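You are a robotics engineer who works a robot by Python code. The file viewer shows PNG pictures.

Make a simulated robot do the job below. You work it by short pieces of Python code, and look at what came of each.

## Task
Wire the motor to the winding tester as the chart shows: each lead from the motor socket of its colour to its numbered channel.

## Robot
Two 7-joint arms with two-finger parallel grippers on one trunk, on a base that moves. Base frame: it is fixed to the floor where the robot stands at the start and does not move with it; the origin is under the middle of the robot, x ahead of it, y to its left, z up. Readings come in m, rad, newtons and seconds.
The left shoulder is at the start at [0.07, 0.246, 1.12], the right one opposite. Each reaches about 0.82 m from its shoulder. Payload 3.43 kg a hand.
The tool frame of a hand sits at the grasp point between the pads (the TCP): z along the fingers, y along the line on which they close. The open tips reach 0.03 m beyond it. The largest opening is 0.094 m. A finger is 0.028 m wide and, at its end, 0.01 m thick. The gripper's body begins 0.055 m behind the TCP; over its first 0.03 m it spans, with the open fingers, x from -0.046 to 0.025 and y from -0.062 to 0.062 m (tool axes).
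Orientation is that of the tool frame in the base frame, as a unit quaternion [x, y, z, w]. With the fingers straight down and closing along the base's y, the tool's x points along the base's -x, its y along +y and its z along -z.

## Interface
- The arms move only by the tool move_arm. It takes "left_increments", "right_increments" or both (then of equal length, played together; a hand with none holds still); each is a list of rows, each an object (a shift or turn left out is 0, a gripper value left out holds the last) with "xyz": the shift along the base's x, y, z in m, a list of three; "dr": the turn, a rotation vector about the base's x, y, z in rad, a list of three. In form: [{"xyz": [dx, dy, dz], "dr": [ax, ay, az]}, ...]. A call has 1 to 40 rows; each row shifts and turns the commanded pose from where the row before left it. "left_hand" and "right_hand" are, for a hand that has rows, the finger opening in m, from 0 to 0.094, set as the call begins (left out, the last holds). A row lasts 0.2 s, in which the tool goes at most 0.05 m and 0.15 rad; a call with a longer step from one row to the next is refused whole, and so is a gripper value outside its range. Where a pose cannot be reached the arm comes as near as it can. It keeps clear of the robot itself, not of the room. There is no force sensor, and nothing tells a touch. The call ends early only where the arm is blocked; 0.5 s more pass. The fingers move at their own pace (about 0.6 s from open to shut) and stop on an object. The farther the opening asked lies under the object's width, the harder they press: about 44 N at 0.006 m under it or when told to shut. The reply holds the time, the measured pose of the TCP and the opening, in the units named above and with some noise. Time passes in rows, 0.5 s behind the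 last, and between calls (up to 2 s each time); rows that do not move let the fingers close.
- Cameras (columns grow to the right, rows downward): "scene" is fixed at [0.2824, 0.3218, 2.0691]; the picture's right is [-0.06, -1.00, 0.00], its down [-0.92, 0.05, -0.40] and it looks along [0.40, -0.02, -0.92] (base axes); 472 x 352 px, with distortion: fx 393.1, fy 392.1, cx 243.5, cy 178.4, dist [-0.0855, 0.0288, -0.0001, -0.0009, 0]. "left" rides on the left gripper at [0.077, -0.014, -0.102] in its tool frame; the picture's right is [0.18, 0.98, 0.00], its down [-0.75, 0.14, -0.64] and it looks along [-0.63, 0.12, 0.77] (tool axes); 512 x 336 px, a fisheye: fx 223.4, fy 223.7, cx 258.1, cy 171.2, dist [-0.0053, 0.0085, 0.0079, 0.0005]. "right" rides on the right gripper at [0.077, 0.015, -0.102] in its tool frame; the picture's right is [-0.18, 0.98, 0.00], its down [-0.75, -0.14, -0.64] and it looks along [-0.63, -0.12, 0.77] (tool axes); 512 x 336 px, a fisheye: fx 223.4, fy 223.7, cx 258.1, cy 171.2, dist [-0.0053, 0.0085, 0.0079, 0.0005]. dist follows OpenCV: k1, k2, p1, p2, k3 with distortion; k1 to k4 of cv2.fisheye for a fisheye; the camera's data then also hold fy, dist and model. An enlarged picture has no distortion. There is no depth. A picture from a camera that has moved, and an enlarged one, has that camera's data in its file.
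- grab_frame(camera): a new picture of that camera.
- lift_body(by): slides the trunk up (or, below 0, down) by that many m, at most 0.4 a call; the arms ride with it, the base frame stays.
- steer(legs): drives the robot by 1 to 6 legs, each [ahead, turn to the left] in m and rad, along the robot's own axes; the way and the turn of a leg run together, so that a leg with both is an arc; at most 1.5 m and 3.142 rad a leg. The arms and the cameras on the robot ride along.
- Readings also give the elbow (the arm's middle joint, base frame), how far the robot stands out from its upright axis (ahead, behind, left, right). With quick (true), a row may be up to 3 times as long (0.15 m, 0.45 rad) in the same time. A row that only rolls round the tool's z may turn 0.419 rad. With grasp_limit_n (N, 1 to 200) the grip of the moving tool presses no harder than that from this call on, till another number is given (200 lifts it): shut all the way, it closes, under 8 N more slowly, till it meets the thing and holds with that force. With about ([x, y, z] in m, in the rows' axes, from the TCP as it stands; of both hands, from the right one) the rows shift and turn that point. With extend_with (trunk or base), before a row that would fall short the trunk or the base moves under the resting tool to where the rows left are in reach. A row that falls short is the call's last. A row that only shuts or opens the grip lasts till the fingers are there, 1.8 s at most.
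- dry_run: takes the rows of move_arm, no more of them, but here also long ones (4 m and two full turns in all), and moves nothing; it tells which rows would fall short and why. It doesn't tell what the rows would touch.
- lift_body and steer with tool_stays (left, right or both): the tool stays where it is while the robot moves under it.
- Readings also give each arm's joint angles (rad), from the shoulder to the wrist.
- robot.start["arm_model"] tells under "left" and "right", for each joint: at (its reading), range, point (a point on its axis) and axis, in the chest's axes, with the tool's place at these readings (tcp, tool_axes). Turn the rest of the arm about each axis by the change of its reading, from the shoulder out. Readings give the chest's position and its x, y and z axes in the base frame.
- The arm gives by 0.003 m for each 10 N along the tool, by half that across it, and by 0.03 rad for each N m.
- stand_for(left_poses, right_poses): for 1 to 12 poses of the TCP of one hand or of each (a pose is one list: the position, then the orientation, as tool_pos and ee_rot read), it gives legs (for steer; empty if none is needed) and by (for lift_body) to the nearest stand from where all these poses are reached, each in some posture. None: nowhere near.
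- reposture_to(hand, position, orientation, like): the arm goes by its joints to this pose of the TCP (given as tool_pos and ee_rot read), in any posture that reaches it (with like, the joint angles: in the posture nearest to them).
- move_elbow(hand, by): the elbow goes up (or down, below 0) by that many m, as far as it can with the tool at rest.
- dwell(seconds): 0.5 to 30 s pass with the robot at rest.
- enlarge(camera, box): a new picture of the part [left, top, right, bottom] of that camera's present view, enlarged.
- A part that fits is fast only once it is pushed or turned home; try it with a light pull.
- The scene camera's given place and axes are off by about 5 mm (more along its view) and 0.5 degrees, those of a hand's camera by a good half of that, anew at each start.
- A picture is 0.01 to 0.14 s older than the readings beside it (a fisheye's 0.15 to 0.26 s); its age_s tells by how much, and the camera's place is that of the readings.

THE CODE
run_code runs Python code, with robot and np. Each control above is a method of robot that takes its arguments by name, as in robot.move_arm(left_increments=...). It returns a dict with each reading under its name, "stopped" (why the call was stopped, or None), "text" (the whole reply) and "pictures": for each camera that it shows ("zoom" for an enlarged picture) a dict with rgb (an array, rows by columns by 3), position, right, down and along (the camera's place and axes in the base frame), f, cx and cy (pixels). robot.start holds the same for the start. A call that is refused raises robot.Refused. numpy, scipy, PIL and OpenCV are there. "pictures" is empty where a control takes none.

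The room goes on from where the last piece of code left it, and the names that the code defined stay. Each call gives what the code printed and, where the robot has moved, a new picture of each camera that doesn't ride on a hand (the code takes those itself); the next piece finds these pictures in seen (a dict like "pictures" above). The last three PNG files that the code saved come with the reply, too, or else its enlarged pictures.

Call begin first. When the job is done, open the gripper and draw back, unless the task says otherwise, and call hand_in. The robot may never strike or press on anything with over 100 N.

Request:
begin()

```text
The code runs in /workdir/runs/start0.
time_s: 0.0
left_tool_pos: [0.3836, 0.4445, 1.0833]
left_ee_rot: [0.0, 1.0, 0.0, 0.0]
left_grip_width: 0.0941
left_joint angles: [2.861, -0.187, -0.744, 1.95, 0.735, -1.333, -0.487]
left_elbow: [0.1728, 0.211, 1.3905]
right_tool_pos: [0.5281, -0.3636, 1.0127]
right_ee_rot: [0.0, 1.0, 0.0, 0.0]
right_grip_width: 0.0939
right_joint angles: [2.564, -0.056, -0.379, 1.593, 0.625, -1.216, -0.108]
right_elbow: [0.2498, -0.2397, 1.3483]
trunk travel left (down, up): [-0.7, 0.14]
robot x, y, heading: [-0.0005, 0.0012, -0.003]
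stands out: [0.578, 0.272, 0.506, 0.425]
chest position: [0.0005, 0.0007, 1.1199]
chest axes: [[1.0, 0.0, -0.0001], [0.0, 1.0, 0.0], [0.0001, 0.0, 1.0]]
at 0 s; pictures: scene
```

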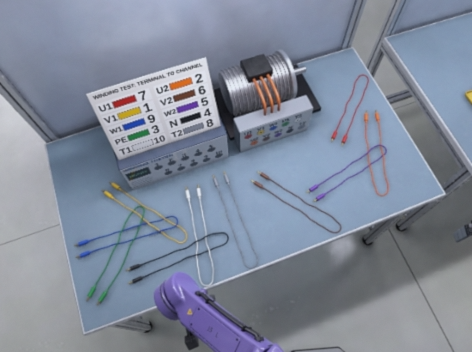

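```python
from PIL import Image
print(robot.start.keys())
print(robot.start['arm_model'])
for k,v in robot.start['pictures']['scene'].items():
    if k!='rgb': print(k,v)
def save(p,name,scale=1):
    im=Image.fromarray(p['rgb'] if isinstance(p,dict) else p)
    if scale!=1: im=im.resize((int(im.width*scale),int(im.height*scale)),Image.LANCZOS)
    im.save(name)
r=robot.enlarge(camera='scene',box=[80,50,240,170]); z1=r['pictures']['zoom']; save(z1,'a.png')
print({k:v for k,v in z1.items() if k!='rgb'}, z1['rgb'].shape)
r=robot.enlarge(camera='scene',box=[110,125,240,205]); z2=r['pictures']['zoom']; save(z2,'b.png')
r=robot.enlarge(camera='scene',box=[210,70,330,160]); z3=r['pictures']['zoom']; save(z3,'c.png')
print(r['text'])
```

```text
dict_keys(['stopped', 'text', 'time_s', 'left_tool_pos', 'left_ee_rot', 'left_grip_width', 'left_joint angles', 'left_elbow', 'right_tool_pos', 'right_ee_rot', 'right_grip_width', 'right_joint angles', 'right_elbow', 'trunk travel left (down, up)', 'robot x, y, heading', 'stands out', 'chest position', 'chest axes', 'pictures', 'arm_model'])
{'left': {'at': [2.86094, -0.18658, -0.74351, 1.94918, 0.73513, -1.33343, -0.48695], 'range': [[-1.15192, 2.96706], [-0.40143, 2.56563], [-2.56563, 2.56563], [0.03491, 2.51327], [-2.86234, 2.86234], [-2.86234, 2.86234], [-3.00197, 3.00197]], 'point': [[0.0699, 0.177, 0.0001], [0.0699, 0.2463, 0.0001], [0.0935, 0.2302, 0.0821], [0.1706, 0.2123, 0.271], [0.2493, 0.288, 0.2505], [0.3833, 0.4441, 0.1536], [0.3833, 0.4441, 0.0986]], 'axis': [[0.0, -1.0, 0.0], [-0.9609, 0.0, 0.2768], [-0.272, 0.1854, -0.9442], [-0.6126, 0.7233, 0.3186], [-0.5891, -0.6866, 0.4261], [0.4048, -0.7654, 0.5003], [-0.0006, -0.0001, 1.0]], 'slides': [False, False, False, False, False, False, False], 'tcp': [0.3834, 0.4441, -0.0364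], 'tool_axes': [[-1.0, 0.0001, -0.0006], [0.0001, 1.0, 0.0001], [0.0006, 0.0001, -1.0]]}, 'right': {'at': [2.56459, -0.05585, -0.37821, 1.59366, 0.62413, -1.21737, -0.10838], 'range': [[-1.15192, 2.96706], [-0.40143, 2.56563], [-2.56563, 2.56563], [0.03491, 2.51327], [-2.86234, 2.86234], [-2.86234, 2.86234], [-3.00197, 3.00197]], 'point': [[0.0699, -0.1771, 0.0001], [0.0699, -0.2463, 0.0001], [0.1171, -0.2415, 0.0728], [0.2509, -0.2411, 0.2279], [0.3509, -0.2792, 0.1979], [0.5277, -0.3634, 0.0823], [0.5278, -0.3634, 0.0273]], 'axis': [[0.0, -1.0, 0.0], [0.8382, 0.0, -0.5453], [0.5445, 0.0558, 0.8369], [0.2812, 0.9279, -0.2448], [0.7776, -0.3698, -0.5085], [-0.0932, -0.8609, -0.5001], [0.0014, -0.0003, -1.0]], 'slides': [False, False, False, False, False, False, False], 'tcp': [0.528, -0.3634, -0.1077], 'tool_axes': [[-1.0, 0.0004, -0.0014], [0.0004, 1.0, -0.0003], [0.0014, -0.0003, -1.0]]}}
position [0.2824 0.3218 2.0691]
right [-0.0558 -0.9984  0.    ]
down [-0.9168  0.0512 -0.3961]
along [ 0.3955 -0.0221 -0.9182]
f 393.1
cx 243.5
cy 178.4
fy 392.1
dist [-0.0855  0.0288 -0.0001 -0.0009  0.    ]
model radial
age_s 0.08
{'position': array([0.2824, 0.3218, 2.0691]), 'right': array([-0.0558, -0.9984,  0.    ]), 'down': array([-0.9168,  0.0512, -0.3961]), 'along': array([ 0.3955, -0.0221, -0.9182]), 'f': 1119.1, 'cx': 478.6, 'cy': 374.6, 'age_s': 0.08} (351, 472, 3)
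3.84 times; it has an f, cx and cy of its own
at 0 s; pictures: a.png, b.png, c.png
```

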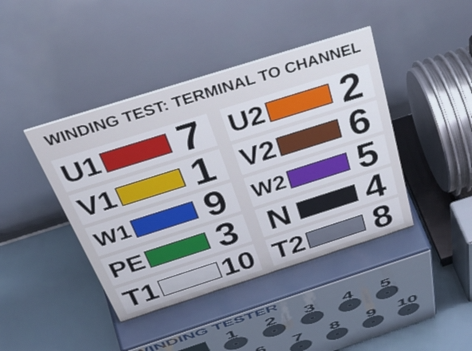

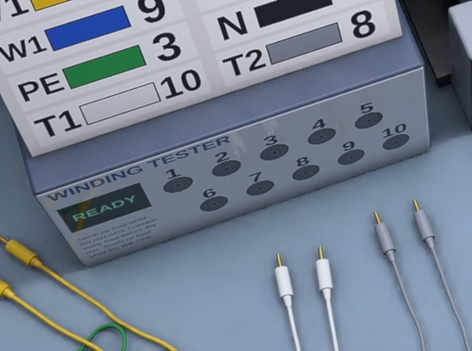

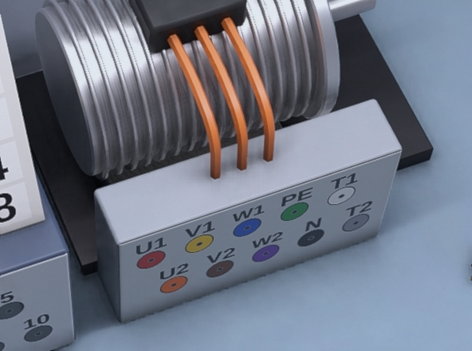

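```python
r=robot.enlarge(camera='scene',box=[120,165,170,200]); save(r['pictures']['zoom'],'a.png',1.5)
r=robot.grab_frame(camera='left'); print(r['text']); L=r['pictures']['left']; save(L,'b.png',2)
print({k:v for k,v in L.items() if k!='rgb'})
r=robot.grab_frame(camera='right'); R=r['pictures']['right']; save(R,'c.png',2)
```

```text
taken
{'position': array([0.3069, 0.4293, 1.1864]), 'right': array([-1.854e-01,  9.826e-01,  4.000e-04]), 'down': array([0.7529, 0.1417, 0.6427]), 'along': array([ 0.6315,  0.1195, -0.7661]), 'f': 223.4, 'cx': 258.1, 'cy': 171.2, 'fy': 223.7, 'dist': array([-0.0053,  0.0085,  0.0079,  0.0005]), 'model': 'fisheye', 'age_s': 0.195}
at 0 s; pictures: a.png, b.png, c.png
```

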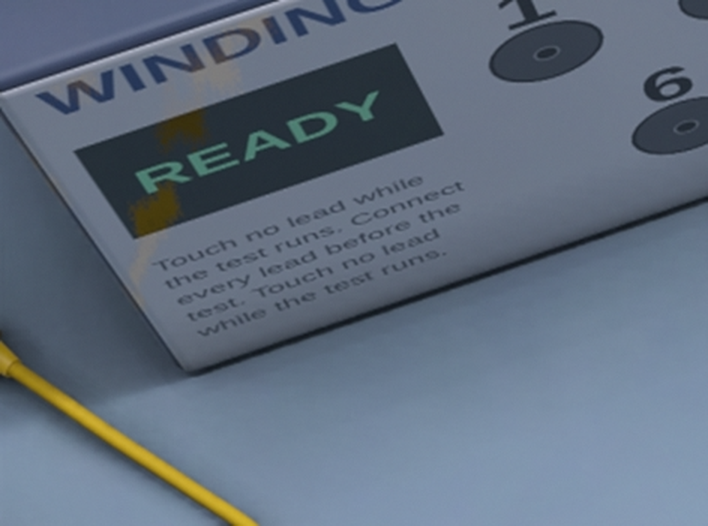

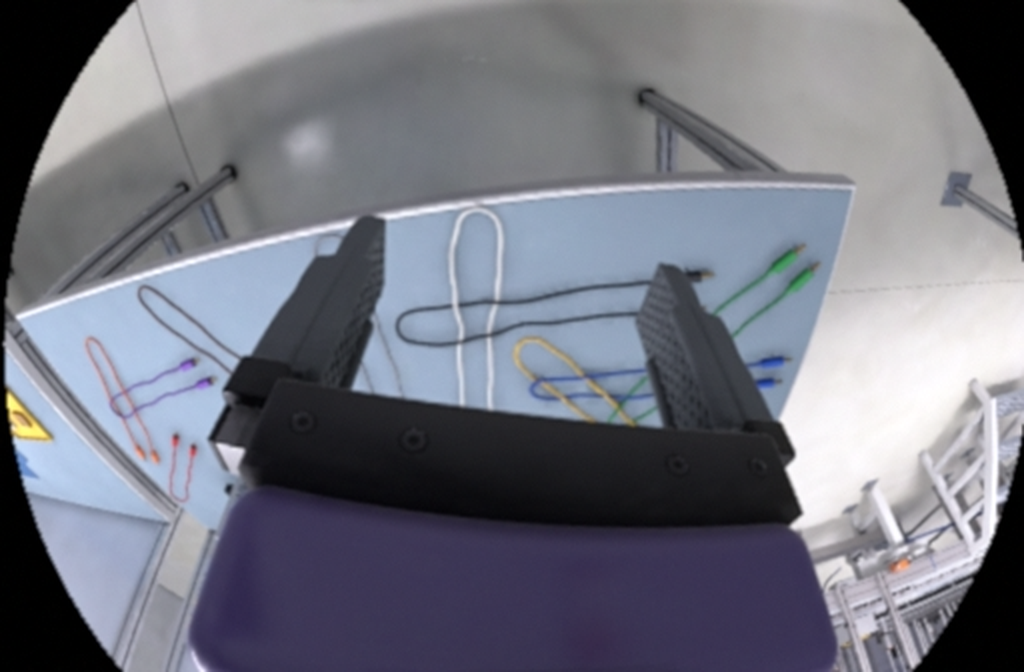

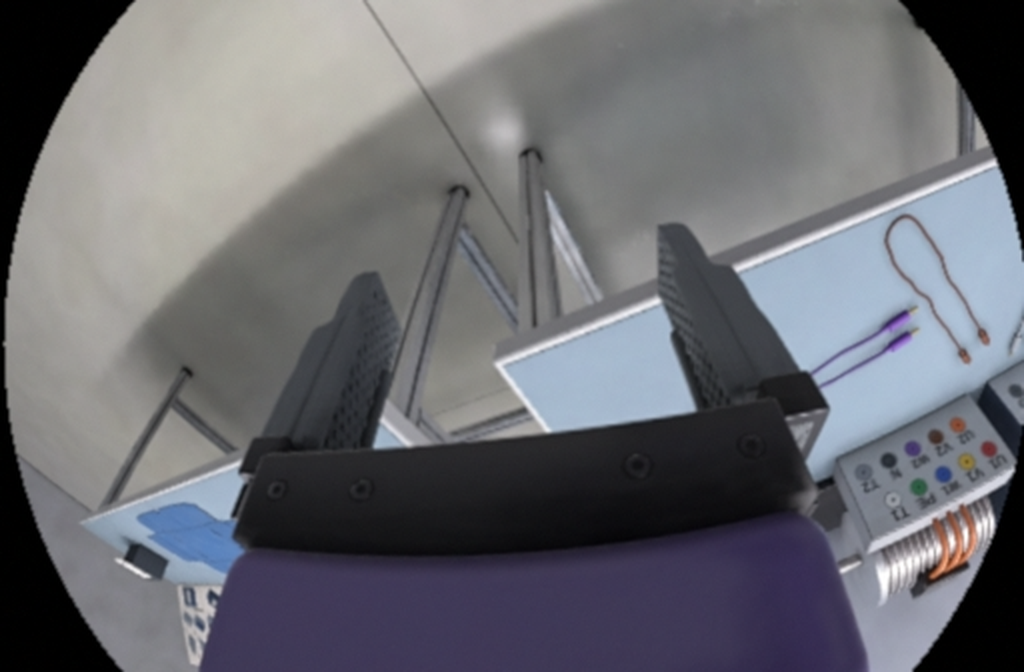

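```python
r=robot.enlarge(camera='scene',box=[60,170,240,320]); save(r['pictures']['zoom'],'a.png',2)
r=robot.enlarge(camera='scene',box=[170,150,350,300]); save(r['pictures']['zoom'],'b.png',2)
r=robot.enlarge(camera='scene',box=[280,60,450,220]); save(r['pictures']['zoom'],'c.png',2)
```

```text
at 0 s; pictures: a.png, b.png, c.png
```

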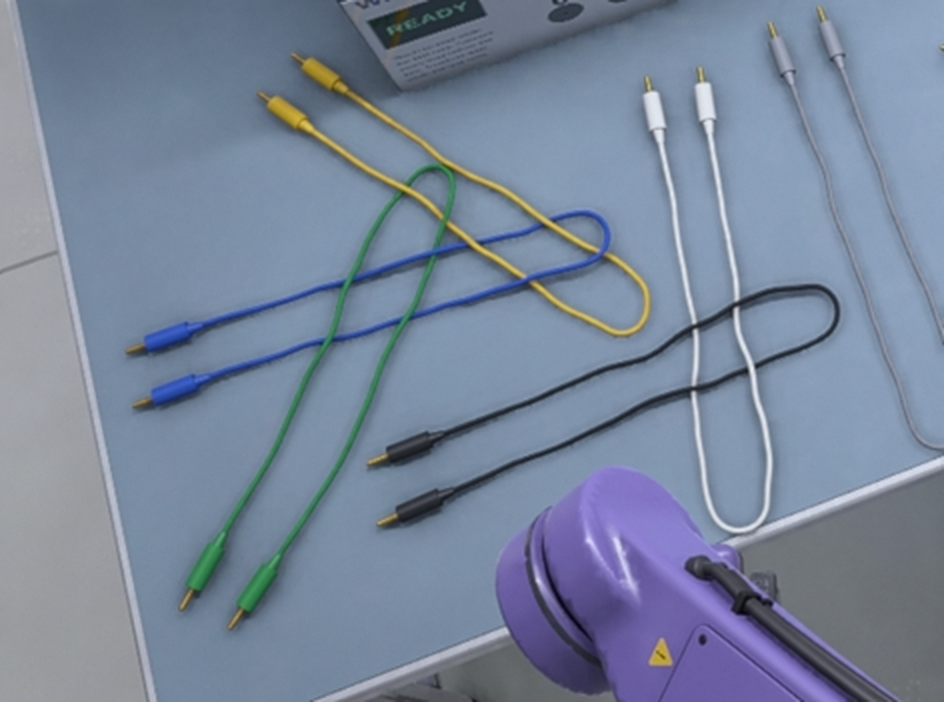

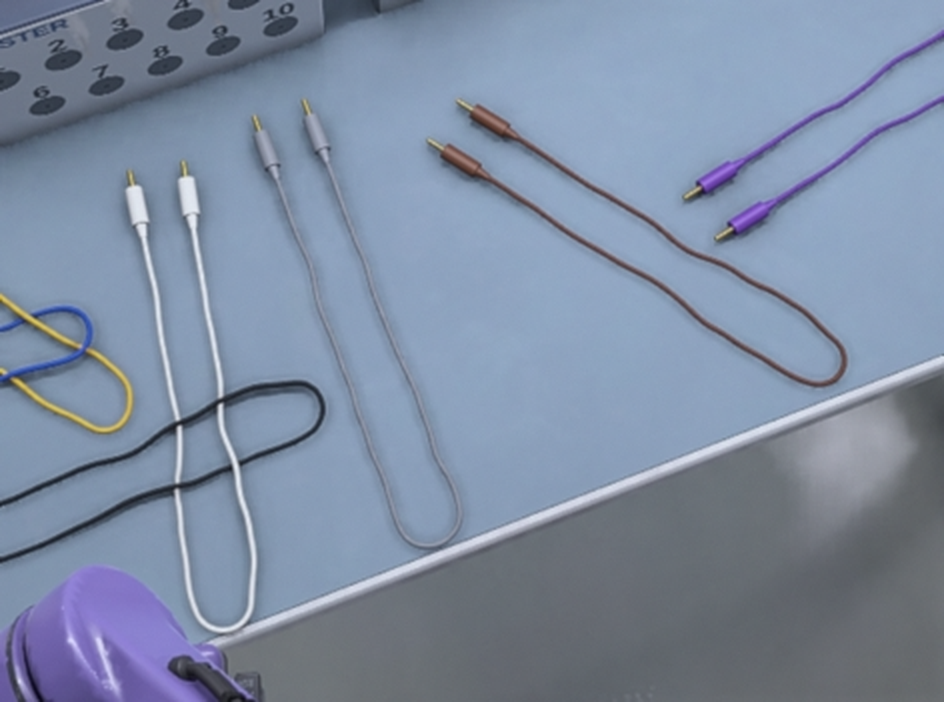

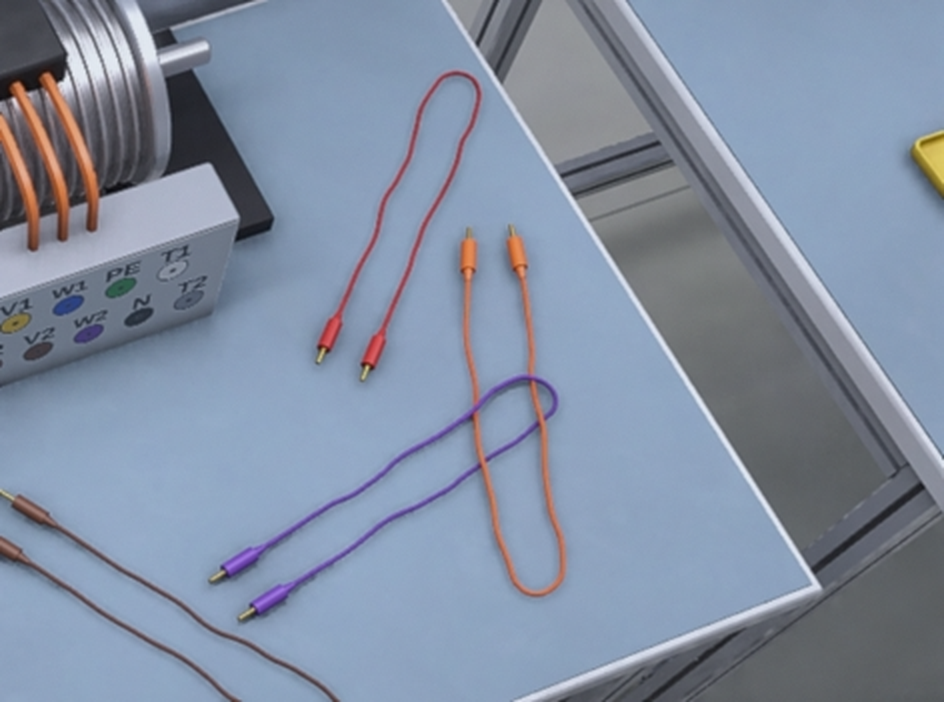

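```python
import cv2
from scipy.spatial.transform import Rotation as Ro
np.set_printoptions(precision=4,suppress=True,linewidth=160)
def camR(p): return np.array([p['right'],p['down'],p['along']]).T
def ray(p,uv):
    u,v=uv; fx=p['f']; fy=p.get('fy',fx)
    K=np.array([[fx,0,p['cx']],[0,fy,p['cy']],[0,0,1.]])
    m=p.get('model')
    if m=='fisheye':
        x=(u-p['cx'])/fx; y=(v-p['cy'])/fy; td=np.hypot(x,y); k=p['dist']; t=td
        for i in range(20): t=td/(1+k[0]*t**2+k[1]*t**4+k[2]*t**6+k[3]*t**8)
        d=np.array([x/max(td,1e-9)*np.sin(t),y/max(td,1e-9)*np.sin(t),np.cos(t)])
    elif m=='radial':
        q=cv2.undistortPoints(np.array([[[u,v]]],float),K,np.array(p['dist']))[0,0]; d=np.array([q[0],q[1],1])
    else: d=np.array([(u-p['cx'])/fx,(v-p['cy'])/fy,1])
    d=camR(p)@d
    return np.array(p['position']),d/np.linalg.norm(d)
def proj(p,X):
    X=np.asarray(X,float); c=(X-p['position'])@np.linalg.inv(camR(p)).T; fx=p['f']; fy=p.get('fy',fx); m=p.get('model')
    x,y,z=c[...,0],c[...,1],c[...,2]
    if m=='fisheye':
        r=np.hypot(x,y)+1e-12; t=np.arctan2(r,z); k=p['dist']; td=t*(1+k[0]*t**2+k[1]*t**4+k[2]*t**6+k[3]*t**8)
        a,b=x/r*td,y/r*td
    elif m=='radial':
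        a,b=x/z,y/z; k=p['dist']; r2=a*a+b*b; s=1+k[0]*r2+k[1]*r2**2+k[4]*r2**3
        a,b=a*s+2*k[2]*a*b+k[3]*(r2+2*a*a), b*s+k[2]*(r2+2*b*b)+2*k[3]*a*b
    else: a,b=x/z,y/z
    return np.stack([p['cx']+fx*a,p['cy']+fy*b],-1)
def onz(p,uv,z):
    o,d=ray(p,uv); return o+d*(z-o[2])/d[2]
def tri(rays):
    A=np.zeros((3,3));b=np.zeros(3)
    for o,d in rays:
        M=np.eye(3)-np.outer(d,d);A+=M;b+=M@o
    X=np.linalg.solve(A,b)
    return X,[float(np.linalg.norm((np.eye(3)-np.outer(d,d))@(X-o))) for o,d in rays]
S=robot.start['pictures']['scene']
print(tri([ray(S,(84,332)),ray(L,(853/2,184/2))]))
print(tri([ray(S,(445,194)),ray(R,(497/2,360/2))]))
print(tri([ray(S,(445,194)),ray(L,(20/2,316/2)),ray(R,(497/2,360/2))]))
print('U1',tri([ray(z3,(151,259)),ray(R,(989/2,449/2))]))
print('T1',tri([ray(z3,(342,195)),ray(R,(894/2,499/2))]))
print('U2',tri([ray(z3,(174,284)),ray(R,(958/2,425/2))]))
print('T2',tri([ray(z3,(356,222)),ray(R,(864/2,472/2))]))
```

```text
(array([0.3429, 0.8135, 0.788 ]), [0.0005588211631208049, 0.0005588211631207264])
(array([ 0.7308, -0.4195,  0.7962]), [0.0004757667295144405, 0.00047576672951439065])
(array([ 0.7374, -0.4215,  0.7888]), [0.004704875404735535, 0.004515083523507528, 0.0002617345774665278])
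U1 (array([0.9403, 0.2666, 0.9115]), [0.005357109418552563, 0.005357109418552835])
T1 (array([0.9949, 0.092 , 0.9107]), [0.00404963321637559, 0.0040496332163752315])
U2 (array([0.9464, 0.2445, 0.8522]), [0.005280148386092178, 0.0052801483860920005])
T2 (array([1.0021, 0.0702, 0.8506]), [0.004428361363638879, 0.004428361363638899])
at 0 s; pictures: none, as the robot has not moved
```

```python
ZT=0.79
cs=[onz(S,c,ZT) for c in [(84,332),(445,194),(353,47),(46,143)]]
print(np.array(cs))
e=cs[1]-cs[0]; print(np.degrees(np.arctan2(e[1],e[0]))+90, np.linalg.norm(e), np.linalg.norm(cs[2]-cs[1]))
print('tester base',onz(z2,(85,266),ZT),onz(z2,(431,153),ZT))
print('motor box base',onz(z3,(122,321),ZT),onz(z3,(379,233),ZT))
def topmap(pics,xr=(0.3,1.35),yr=(-0.5,0.95),res=0.001,z=ZT+0.005):
    xs=np.arange(xr[1],xr[0],-res); ys=np.arange(yr[1],yr[0],-res)
    G=np.stack(list(np.meshgrid(xs,ys,indexing='ij'))+[np.full((len(xs),len(ys)),z)],-1)
    out=np.zeros(G.shape,np.uint8)
    for p in pics:
        uv=proj(p,G).astype(np.float32); h,w=p['rgb'].shape[:2]
        m=(uv[...,0]>=0)&(uv[...,0]<w-1)&(uv[...,1]>=0)&(uv[...,1]<h-1)
        im=cv2.remap(p['rgb'],uv[...,0],uv[...,1],cv2.INTER_CUBIC); out[m]=im[m]
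    for x in np.arange(np.ceil(xr[0]*10)/10,xr[1],0.1):
        r_=int((xr[1]-x)/res); cv2.line(out,(0,r_),(out.shape[1],r_),(255,255,255),1); cv2.putText(out,'%.1f'%x,(2,r_-2),0,0.5,(255,255,0),1)
    for y in np.arange(np.ceil(yr[0]*10)/10,yr[1],0.1):
        c_=int((yr[1]-y)/res); cv2.line(out,(c_,0),(c_,out.shape[0]),(255,255,255),1); cv2.putText(out,'%.1f'%y,(c_+2,14),0,0.5,(255,255,0),1)
    return out
def zoom(cam,box): return robot.enlarge(camera=cam,box=[float(b) for b in box])['pictures']['zoom']
tiles=[zoom('scene',[x,y,x+150,y+112]) for x in (40,180,320) for y in (40,140,238)]
save(topmap([S]+tiles),'a.png')
```

```text
[[ 0.3423  0.8128  0.79  ]
 [ 0.7326 -0.4226  0.79  ]
 [ 1.4123 -0.2046  0.79  ]
 [ 1.0201  1.0252  0.79  ]]
17.535995828921145 1.2956078796494626 0.7137773589256536
tester base [0.8108 0.6819 0.79  ] [0.9145 0.3403 0.79  ]
motor box base [0.9377 0.2953 0.79  ] [1.0199 0.0398 0.79  ]
at 0 s; pictures: a.png
```

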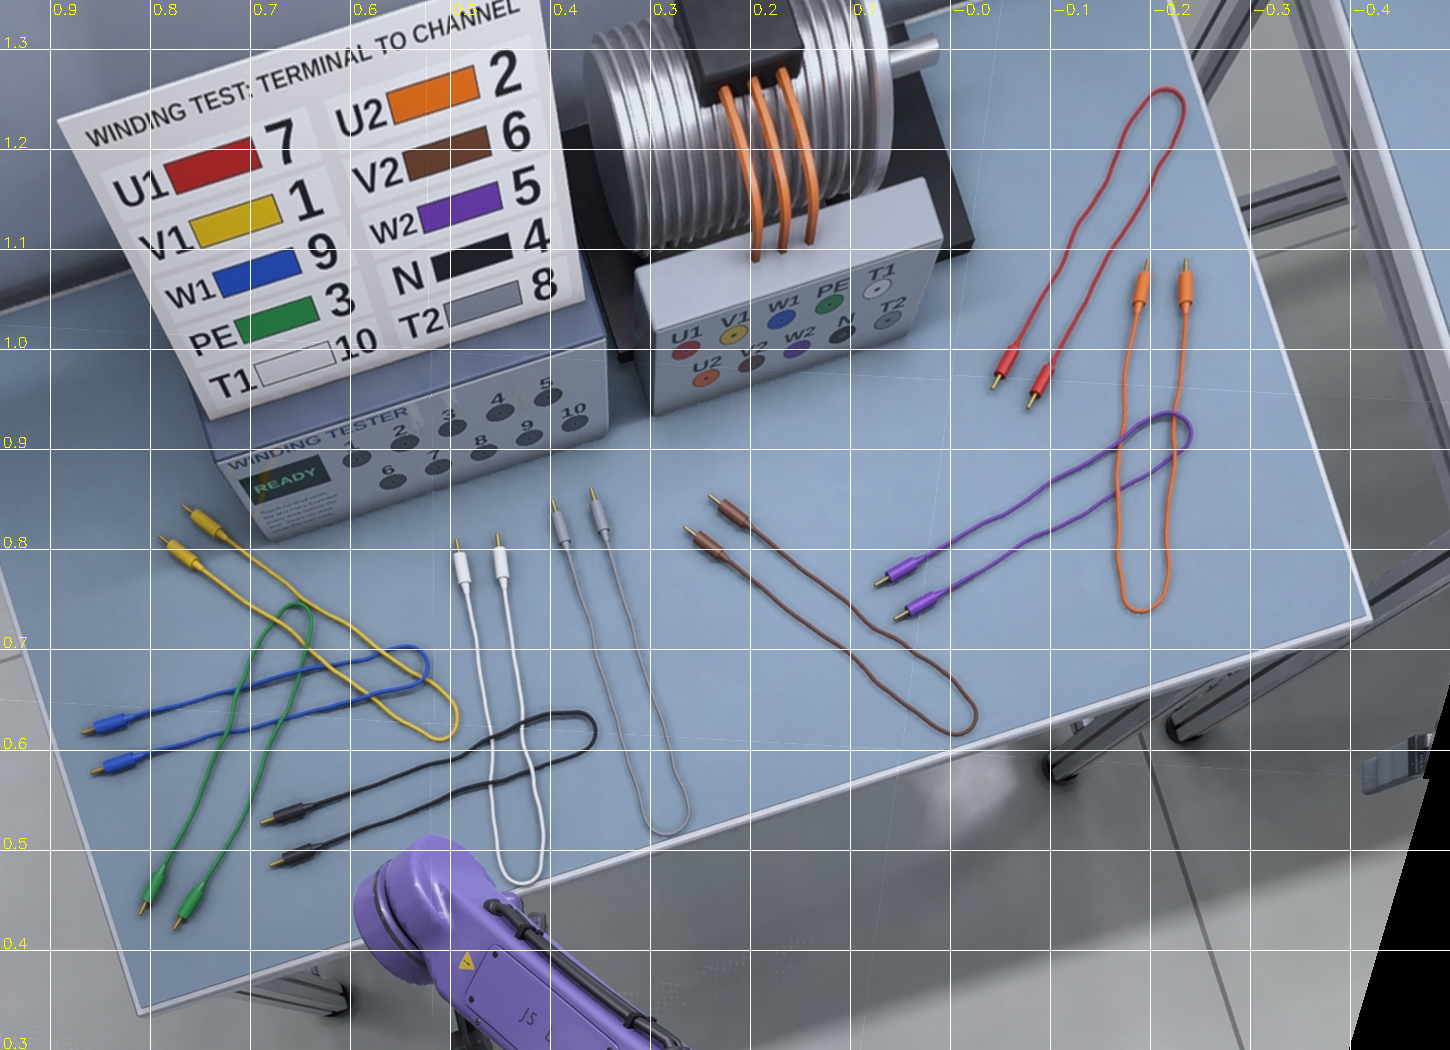

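```python
TH=np.radians(17.5); RT=Ro.from_euler('z',TH).as_matrix()
def T2B(p): return np.asarray(p,float)@RT.T
def B2T(p): return np.asarray(p,float)@RT
ST=dict(robot.start)
def upd(r):
    for k,v in r.items():
        if k not in('pictures','text'): ST[k]=v
    return r
def pose(h): return np.array(ST[h+'_tool_pos']),Ro.from_quat(ST[h+'_ee_rot']).as_matrix()
def ori(yaw,pitch,flip=False):
    # yaw (deg, table frame) of the plug direction, pitch: fingers lean forward from straight down
    R0=np.array([[-1,0,0],[0,1,0],[0,0,-1.]])
    if flip: R0=R0@np.diag([-1,-1,1.])
    return Ro.from_euler('z',TH+np.radians(yaw)).as_matrix()@Ro.from_euler('y',-np.radians(pitch)).as_matrix()@R0
AM=robot.start['arm_model']
def fk(h,q,allpts=False):
    m=AM[h]; R=np.eye(3); t=np.zeros(3); P=[];A=[]
    for i in range(7):
        a=np.array(m['axis'][i]); a=a/np.linalg.norm(a); p=np.array(m['point'][i])
        P.append(R@p+t); A.append(R@a)
        Ri=Ro.from_rotvec(a*(q[i]-m['at'][i])).as_matrix()
        t=t+R@(p-Ri@p); R=R@Ri
    tcp=R@np.array(m['tcp'])+t; Rt=R@np.array(m['tool_axes']).T
    return (tcp,Rt,np.array(P),np.array(A)) if allpts else (tcp,Rt)
print(fk('left',ST['left_joint angles']))
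def pose7(p,R): return list(map(float,p))+list(map(float,Ro.from_matrix(R).as_quat()))
for nm,X in [('1',(236,342)),]: pass
def onplane(p,uv,tx):
    o,d=ray(p,uv); o=B2T(o); d=B2T(d); return o+d*(tx-o[0])/d[0]
for n,uv in zip(range(1,11),[(178,185),(226,168),(274,152),(322,136),(369,120),(214,204),(260,188),(305,172),(351,157),(396,142)]): print(n,onplane(z2,uv,0.979))
for n,uv in zip('U1 V1 W1 PE T1 U2 V2 W2 N T2'.split(),[(151,259),(199,243),(247,227),(294,211),(342,195),(174,284),(220,268),(265,253),(311,237),(356,222)]): print(n,onplane(z3,uv,0.983))
for pit in (20,30,45):
  r=robot.stand_for(left_poses=[pose7(T2B([0.95,y,z]),ori(0,pit)) for y in (0.3,0.08) for z in (0.87,0.93)],right_poses=[pose7(T2B([0.95,y,z]),ori(0,pit)) for y in (-0.03,-0.24) for z in (0.87,0.93)])
  print(pit,r['text'])
```

```text
(array([ 0.3831,  0.4442, -0.0365]), array([[-1.    , -0.0006,  0.0004],
       [-0.0006,  1.    ,  0.0004],
       [-0.0004,  0.0004, -1.    ]]))
1 [0.979  0.2922 0.8888]
2 [0.979  0.2458 0.8908]
3 [0.979  0.1994 0.891 ]
4 [0.979  0.1525 0.8911]
5 [0.979  0.106  0.8919]
6 [0.979  0.2689 0.8277]
7 [0.979  0.2224 0.8289]
8 [0.979  0.1765 0.8308]
9 [0.979  0.1295 0.8299]
10 [0.979  0.083  0.8298]
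U1 [ 0.983  -0.0286  0.8916]
V1 [ 0.983  -0.0747  0.8917]
W1 [ 0.983  -0.1211  0.8919]
PE [ 0.983  -0.167   0.8927]
T1 [ 0.983  -0.2143  0.8929]
U2 [ 0.983  -0.0523  0.8297]
V2 [ 0.983  -0.0984  0.8309]
W2 [ 0.983  -0.144   0.8308]
N [ 0.983  -0.1909  0.832 ]
T2 [ 0.983  -0.2373  0.8319]
20 legs: [[0.0, 0.541], [0.4373, 0.0], [0.0, -0.541]]
by: 0.0
30 legs: [[0.0, 0.38], [0.4039, 0.0], [0.0, -0.38]]
by: 0.0
45 legs: [[0.0, 0.644], [0.375, 0.0], [0.0, -0.644]]
by: 0.0
at 0 s; pictures: scene
```

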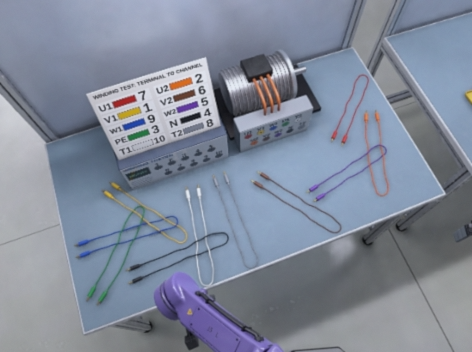

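```python
def mkrows(p0,R0,wps,step=0.04,astep=0.12,nmin=1):
    rows=[]
    for p1,R1 in wps:
        dp=np.asarray(p1)-p0; rv=Ro.from_matrix(R1@R0.T).as_rotvec()
        n=max(nmin,int(np.ceil(max(np.linalg.norm(dp)/step,np.linalg.norm(rv)/astep)-1e-9)))
        rows+=[{'xyz':list(map(float,dp/n)),'dr':list(map(float,rv/n))} for i in range(n)]
        p0,R0=np.asarray(p1),R1
    return rows
def dry(h,wps):
    p0,R0=pose(h); rows=mkrows(p0,R0,wps,step=1,astep=3)
    return robot.dry_run(**{h+'_increments':rows})['text']
def goto(h,wps,grip=None,step=0.04,astep=0.12,verbose=True,**kw):
    p0,R0=pose(h); rows=mkrows(p0,R0,wps,step,astep)
    for i in range(0,len(rows),40):
        a={h+'_increments':rows[i:i+40]}; a.update(kw)
        if grip is not None: a[h+'_hand']=grip
        r=upd(robot.move_arm(**a))
        if r['stopped']: print('STOPPED',r['stopped']); break
    p,R=pose(h); ep=np.linalg.norm(p-wps[-1][0]); er=np.linalg.norm(Ro.from_matrix(R@wps[-1][1].T).as_rotvec())
    if verbose or ep>0.004 or er>0.03: print(h,'T',B2T(p),'err %.4f %.3f'%(ep,er),'grip',ST[h+'_grip_width'],'q',np.round(ST[h+'_joint angles'],2))
    return r
def grab(h): return robot.grab_frame(camera=h)['pictures'][h]
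def Rzx(z,x):
    z=np.array(z,float); z/=np.linalg.norm(z); x=np.array(x,float); x-=z*(x@z); x/=np.linalg.norm(x); return np.array([x,np.cross(z,x),z]).T
Rv=Rzx([0,1,-0.15],[0,0,1])
p,R=pose('right')
for x in ([0,0,1],[0,0,-1],[-1,0,0],[1,0,0]):
    print(x,dry('right',[(np.array([0.42,-0.1,1.12]),Rzx([0,1,-0.6],x)),(np.array([0.40,0.18,1.12]),Rzx([0,1,0],x))]))
```

```text
[0, 0, 1] every row is in reach
[0, 0, -1] every row is in reach
[-1, 0, 0] every row is in reach
[1, 0, 0] right hand would fall short: row 3 (row 3: joint 1, 7 at its end (1 is at the shoulder); short by 0.237 m and 0.454 rad; another posture of the arm reaches the last pose; with extend_with the robot looks for a place from which the rows are in reach)
at 0 s; pictures: scene
```

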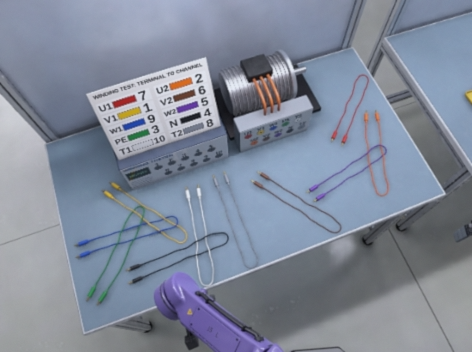

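```python
x=[-1,0,0]
goto('right',[(np.array([0.44,-0.1,1.12]),Rzx([0,1,-0.6],x)),(np.array([0.44,0.2,1.12]),Rzx([0,1,0],x))])
P=grab('right'); save(P,'a.png',2)
c=proj(P,pose('left')[0]+[0,0,0.06]); print(c)
Z=zoom('right',[c[0]-80,c[1]-70,c[0]+80,c[1]+70]); save(Z,'b.png',2); print(Z['rgb'].shape,{k:v for k,v in Z.items() if k!='rgb'})
```

```text
right T [0.4797 0.0581 1.1207] err 0.0008 0.003 grip 0.0939 q [ 2.3   0.04  0.82  1.74  1.92 -0.88 -0.81]
[266.5937  27.9267]
Traceback (most recent call last):
  File "code8", line 6, in <module>
    Z=zoom('right',[c[0]-80,c[1]-70,c[0]+80,c[1]+70]); save(Z,'b.png',2); print(Z['rgb'].shape,{k:v for k,v in Z.items() if k!='rgb'})
  File "code5", line 21, in zoom
    def zoom(cam,box): return robot.enlarge(camera=cam,box=[float(b) for b in box])['pictures']['zoom']
                              ~~~~~~~~~~~~~^^^^^^^^^^^^^^^^^^^^^^^^^^^^^^^^^^^^^^^^
Refused: -42.07334214372449 is not a number from 0 to 336
at 4 s; pictures: scene, a.png
```

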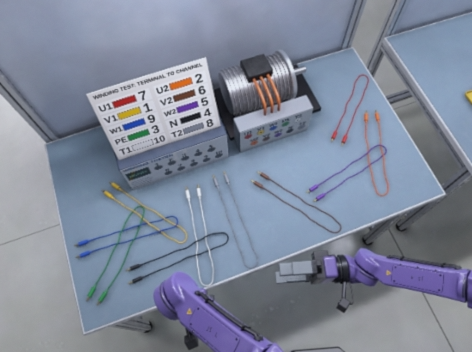

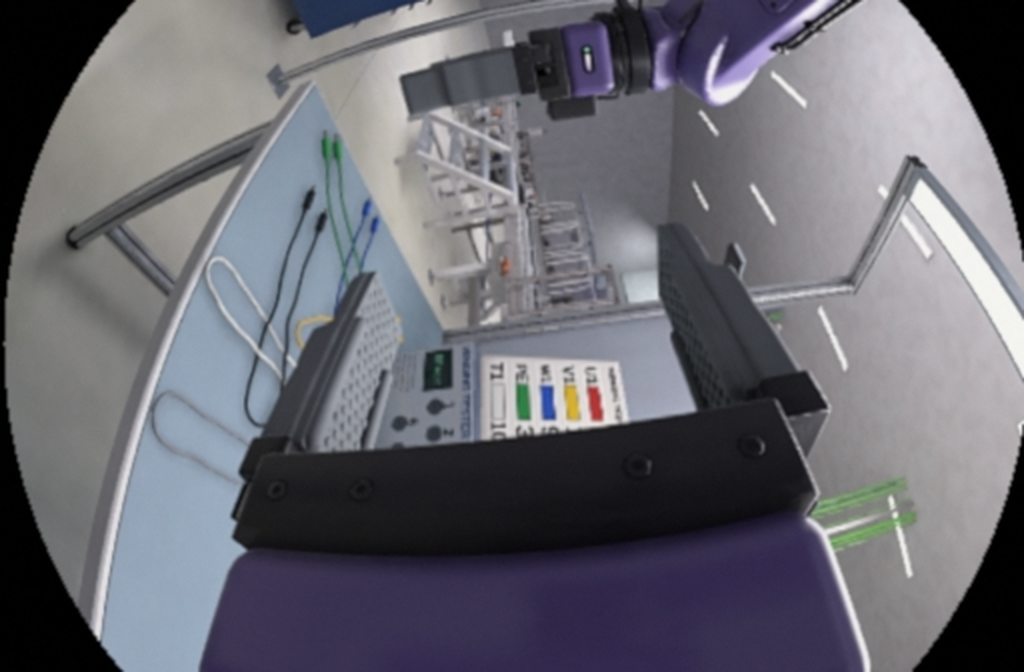

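```python
def zoomat(cam,X,w=90,P=None):
    P=P or grab(cam); c=proj(P,X); H,W=P['rgb'].shape[:2]; h=w*H/W
    l=np.clip(c[0]-w/2,0,W-w); t=np.clip(c[1]-h/2,0,H-h)
    return zoom(cam,[l,t,l+w,t+h])
pl,Rl=pose('left')
goto('left',[(np.array([0.46,0.444,1.083]),Rl)],grip=0.016)
goto('right',[(np.array([0.40,0.2,1.12]),Rzx([0,1,0],x))])
def toolgrid(Z,h,plane='xz',sc=2):
    im=cv2.resize(Z['rgb'],None,fx=sc,fy=sc,interpolation=cv2.INTER_CUBIC); p,R=pose(h)
    for a in np.arange(-0.1,0.101,0.02):
        for b in np.arange(-0.2,0.041,0.02):
            q=np.array([a,0,b]) if plane=='xz' else np.array([0,a,b])
            u=(proj(Z,p+R@q)+0.5)*sc-0.5; cv2.circle(im,(int(u[0]),int(u[1])),4 if abs(a)+abs(b)<1e-6 else 2,(255,0,0),-1)
    return im
Z=zoomat('right',pose('left')[0]+[-0.02,0,0.07],220); save(toolgrid(Z,'left'),'a.png')
goto('left',[(np.array([0.46,0.444,1.083]),Ro.from_euler('z',np.pi/2).as_matrix()@Rl)])
Z=zoomat('right',pose('left')[0]+[0,0,0.07],220); save(toolgrid(Z,'left','yz'),'b.png')
save(grab('left'),'c.png',2)
```

```text
left T [0.5724 0.2846 1.0821] err 0.0011 0.000 grip 0.0163 q [ 2.7  -0.1  -0.67  1.67  0.77 -1.41 -0.33]
right T [0.4415 0.0708 1.1185] err 0.0015 0.006 grip 0.0939 q [ 2.36  0.06  0.86  1.88  2.06 -0.86 -0.96]
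left T [0.5724 0.2844 1.0852] err 0.0023 0.004 grip 0.0163 q [ 2.55 -0.26 -0.87  1.67  1.07 -1.53  1.11]
at 10 s; pictures: scene, a.png, b.png, c.png
```

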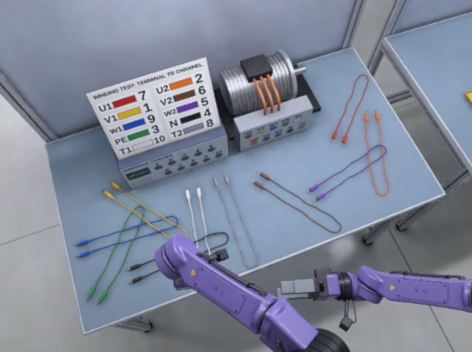

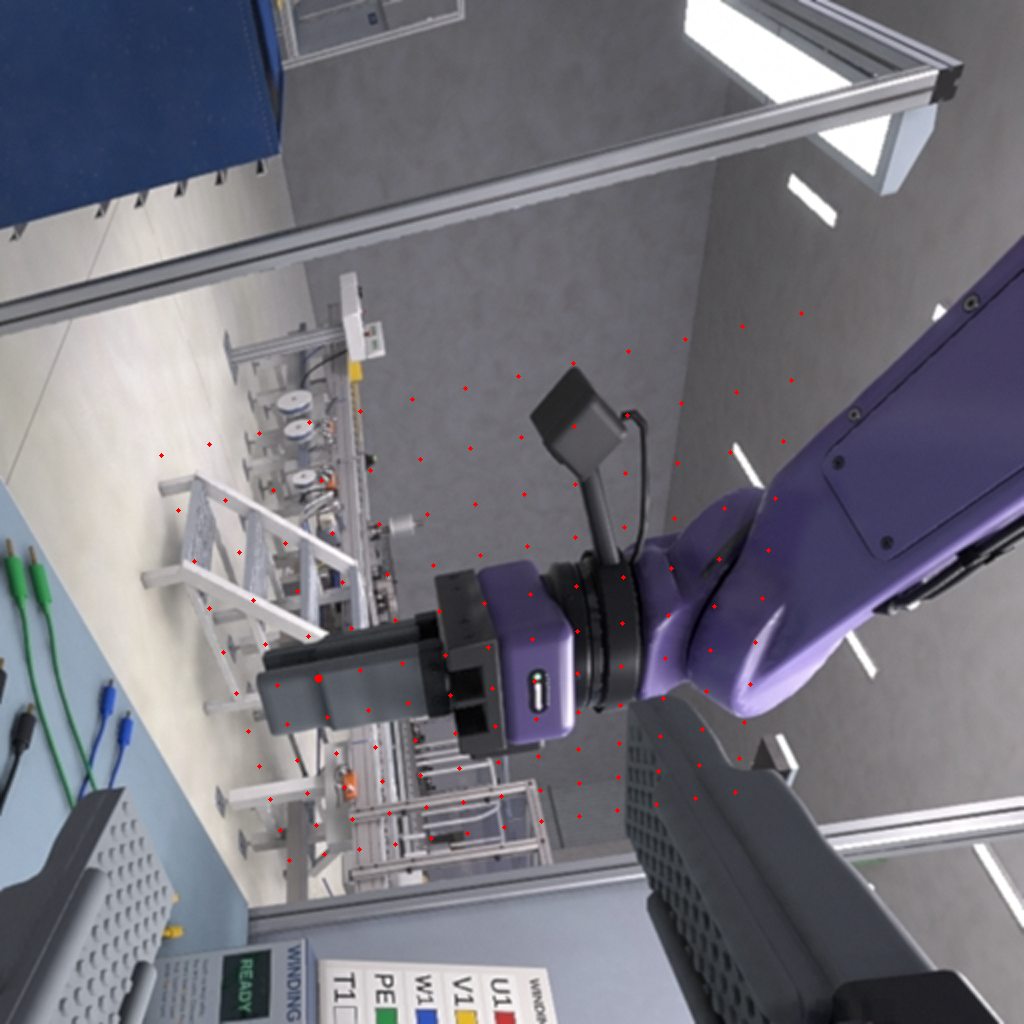

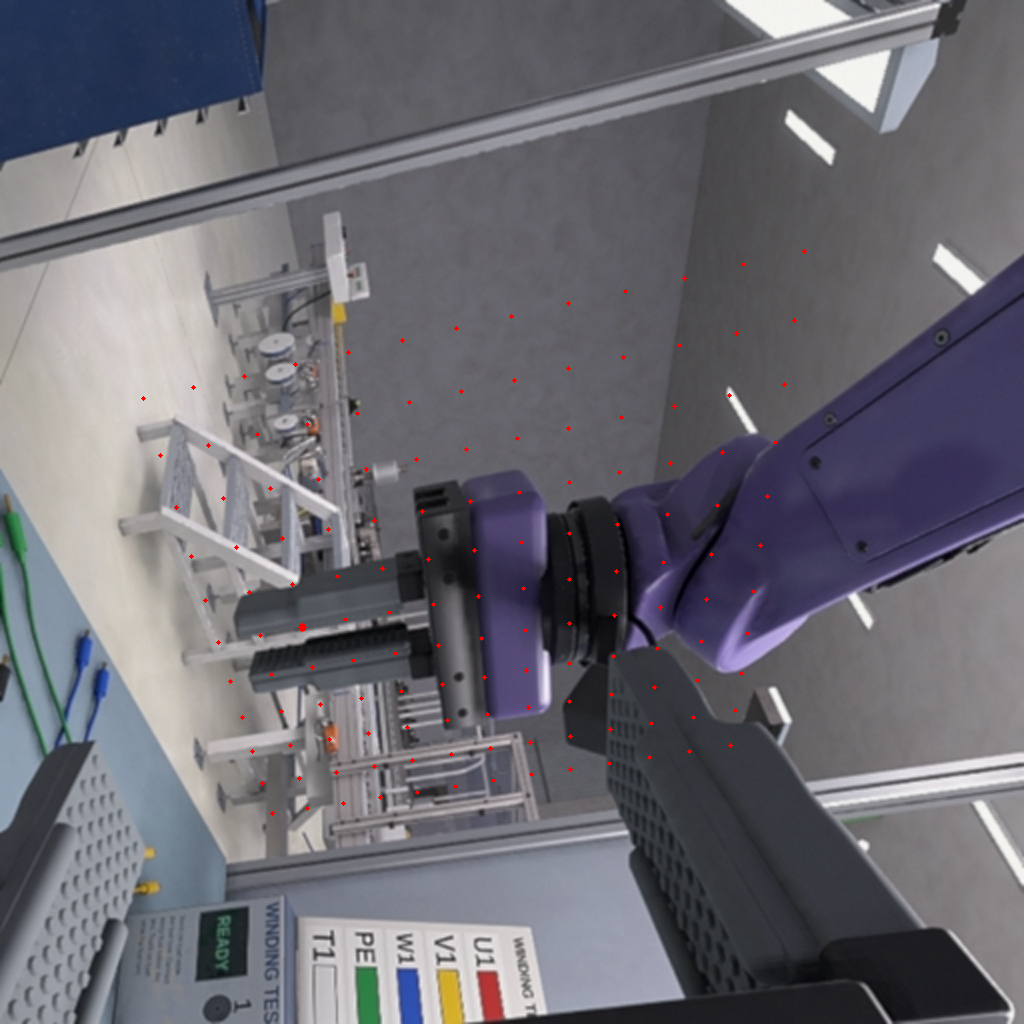

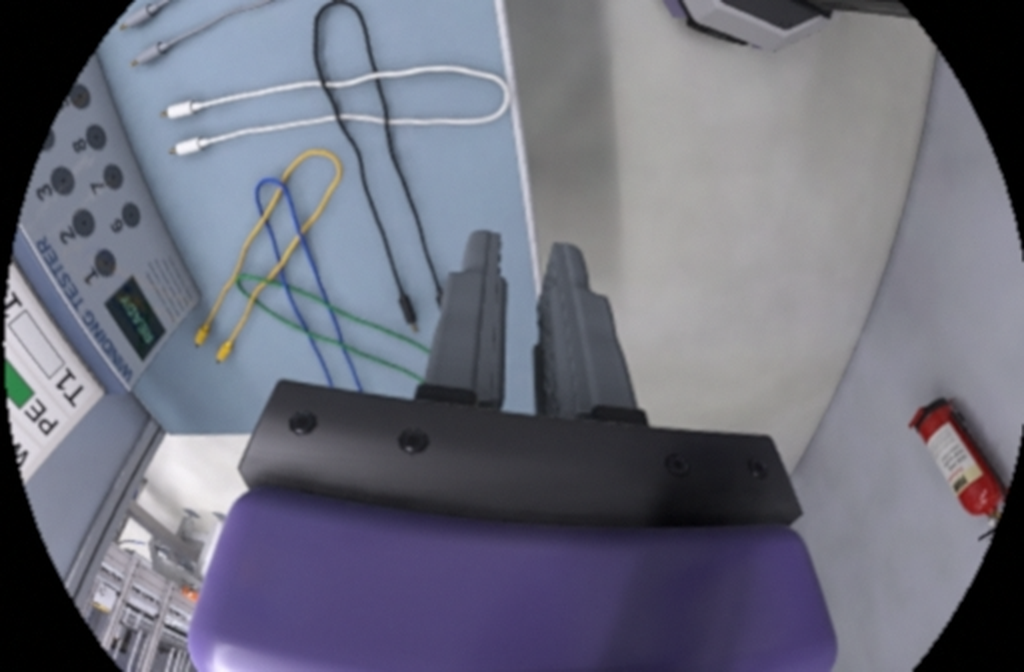

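```python
goto('right',[(np.array([0.44,-0.1,1.12]),Rzx([0,1,-0.6],[-1,0,0])),(np.array([0.42,-0.25,1.08]),Rzx([0,0,-1],[-1,0,0]))])
goto('left',[(np.array([0.46,0.35,1.083]),Ro.from_euler('z',np.radians(175)).as_matrix()@Rl)],grip=0.094)
P=grab('left'); save(P,'a.png',2); PL1=P
P=grab('right'); save(P,'b.png',2); PR1=P
print(ST['stands out'])
```

```text
right T [ 0.3278 -0.3653  1.0815] err 0.0029 0.009 grip 0.0939 q [ 2.96  0.67  0.38  2.02 -0.27 -1.52  1.03]
left T [0.5427 0.1962 1.083 ] err 0.0014 0.006 grip 0.0936 q [ 2.77 -0.33 -0.55  1.82  0.9  -1.41  2.82]
[0.564, 0.272, 0.413, 0.495]
at 17 s; pictures: scene, a.png, b.png
```

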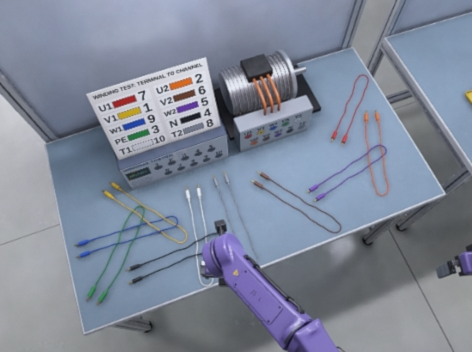

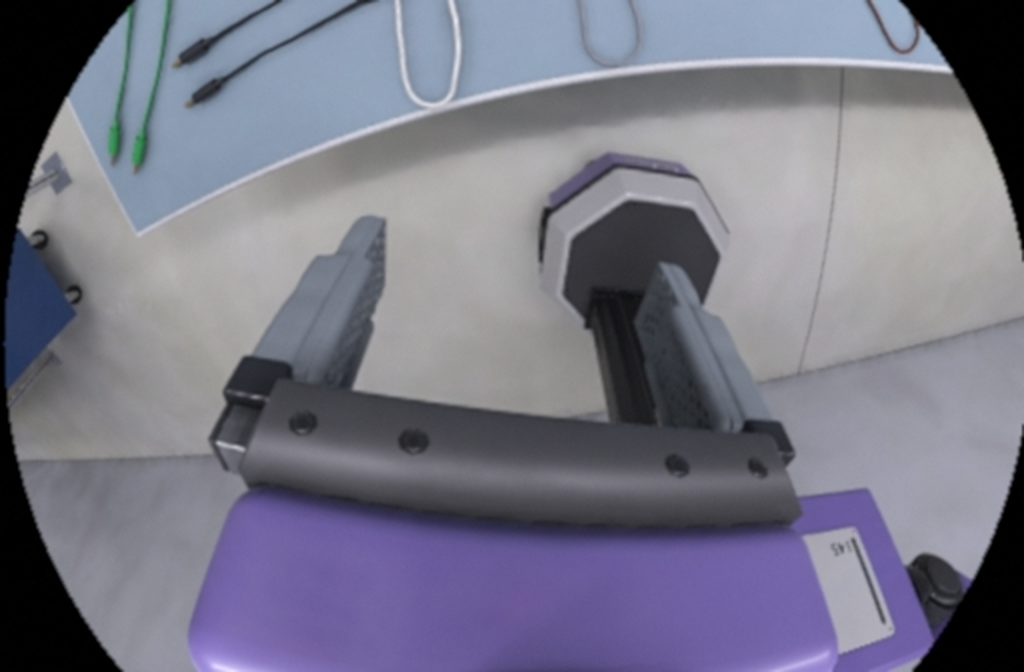

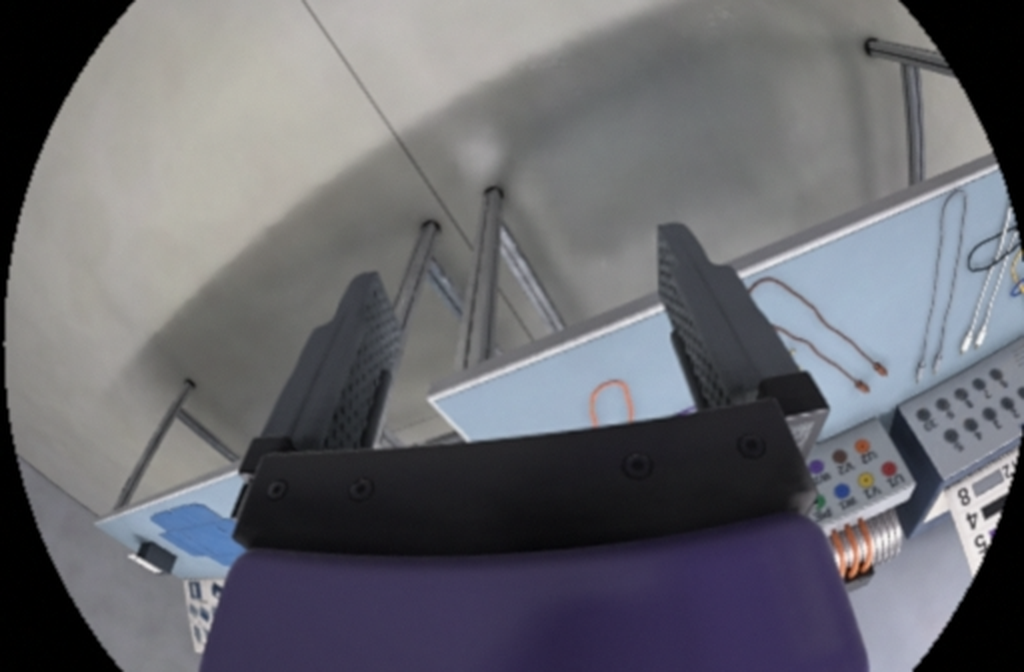

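```python
goto('left',[(np.array([0.40,0.33,1.06]),Rl)])
goto('right',[(np.array([0.42,-0.30,1.06]),Rl)])
r=upd(robot.lift_body(by=0.07)); print(r['stopped'])
a=np.arctan2(0.03,0.38)
r=upd(robot.steer(legs=[[0,float(TH+a)],[0.381,0],[0,float(-a)]])); print(r['text'])
print(B2T(list(ST['robot x, y, heading'][:2])+[0]), np.degrees(ST['robot x, y, heading'][2]))
save(grab('left'),'a.png',2); save(grab('right'),'b.png',2)
```

```text
left T [0.481  0.1944 1.0588] err 0.0012 0.054 grip 0.0936 q [ 2.96 -0.34 -0.43  2.09  0.78 -1.25 -0.22]
right T [ 0.3097 -0.4134  1.0592] err 0.0014 0.003 grip 0.0939 q [ 2.96  0.9   0.34  2.05 -0.44 -1.64  1.08]
None
time_s: 29.8
left_tool_pos: [0.6415, 0.586, 1.1281]
left_ee_rot: [-0.183, 0.983, 0.0, -0.002]
left_grip_width: 0.0936
left_joint angles: [2.958, -0.342, -0.436, 2.093, 0.789, -1.257, -0.22]
left_elbow: [0.4521, 0.3443, 1.457]
right_tool_pos: [0.8517, -0.01, 1.13]
right_ee_rot: [-0.155, 0.988, 0.0, -0.001]
right_grip_width: 0.0939
right_joint angles: [2.964, 0.902, 0.344, 2.051, -0.438, -1.641, 1.087]
right_elbow: [0.6324, -0.2565, 1.3708]
trunk travel left (down, up): [-0.77, 0.07]
robot x, y, heading: [0.363, 0.1475, 0.314]
stands out: [0.477, 0.272, 0.393, 0.547]
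chest position: [0.3621, 0.1477, 1.1889]
chest axes: [[0.9514, 0.3078, 0.0001], [-0.3078, 0.9514, -0.0005], [-0.0002, 0.0004, 1.0]]
[0.3906 0.0315 0.    ] 17.99087476710785
at 30 s; pictures: scene, a.png, b.png
```

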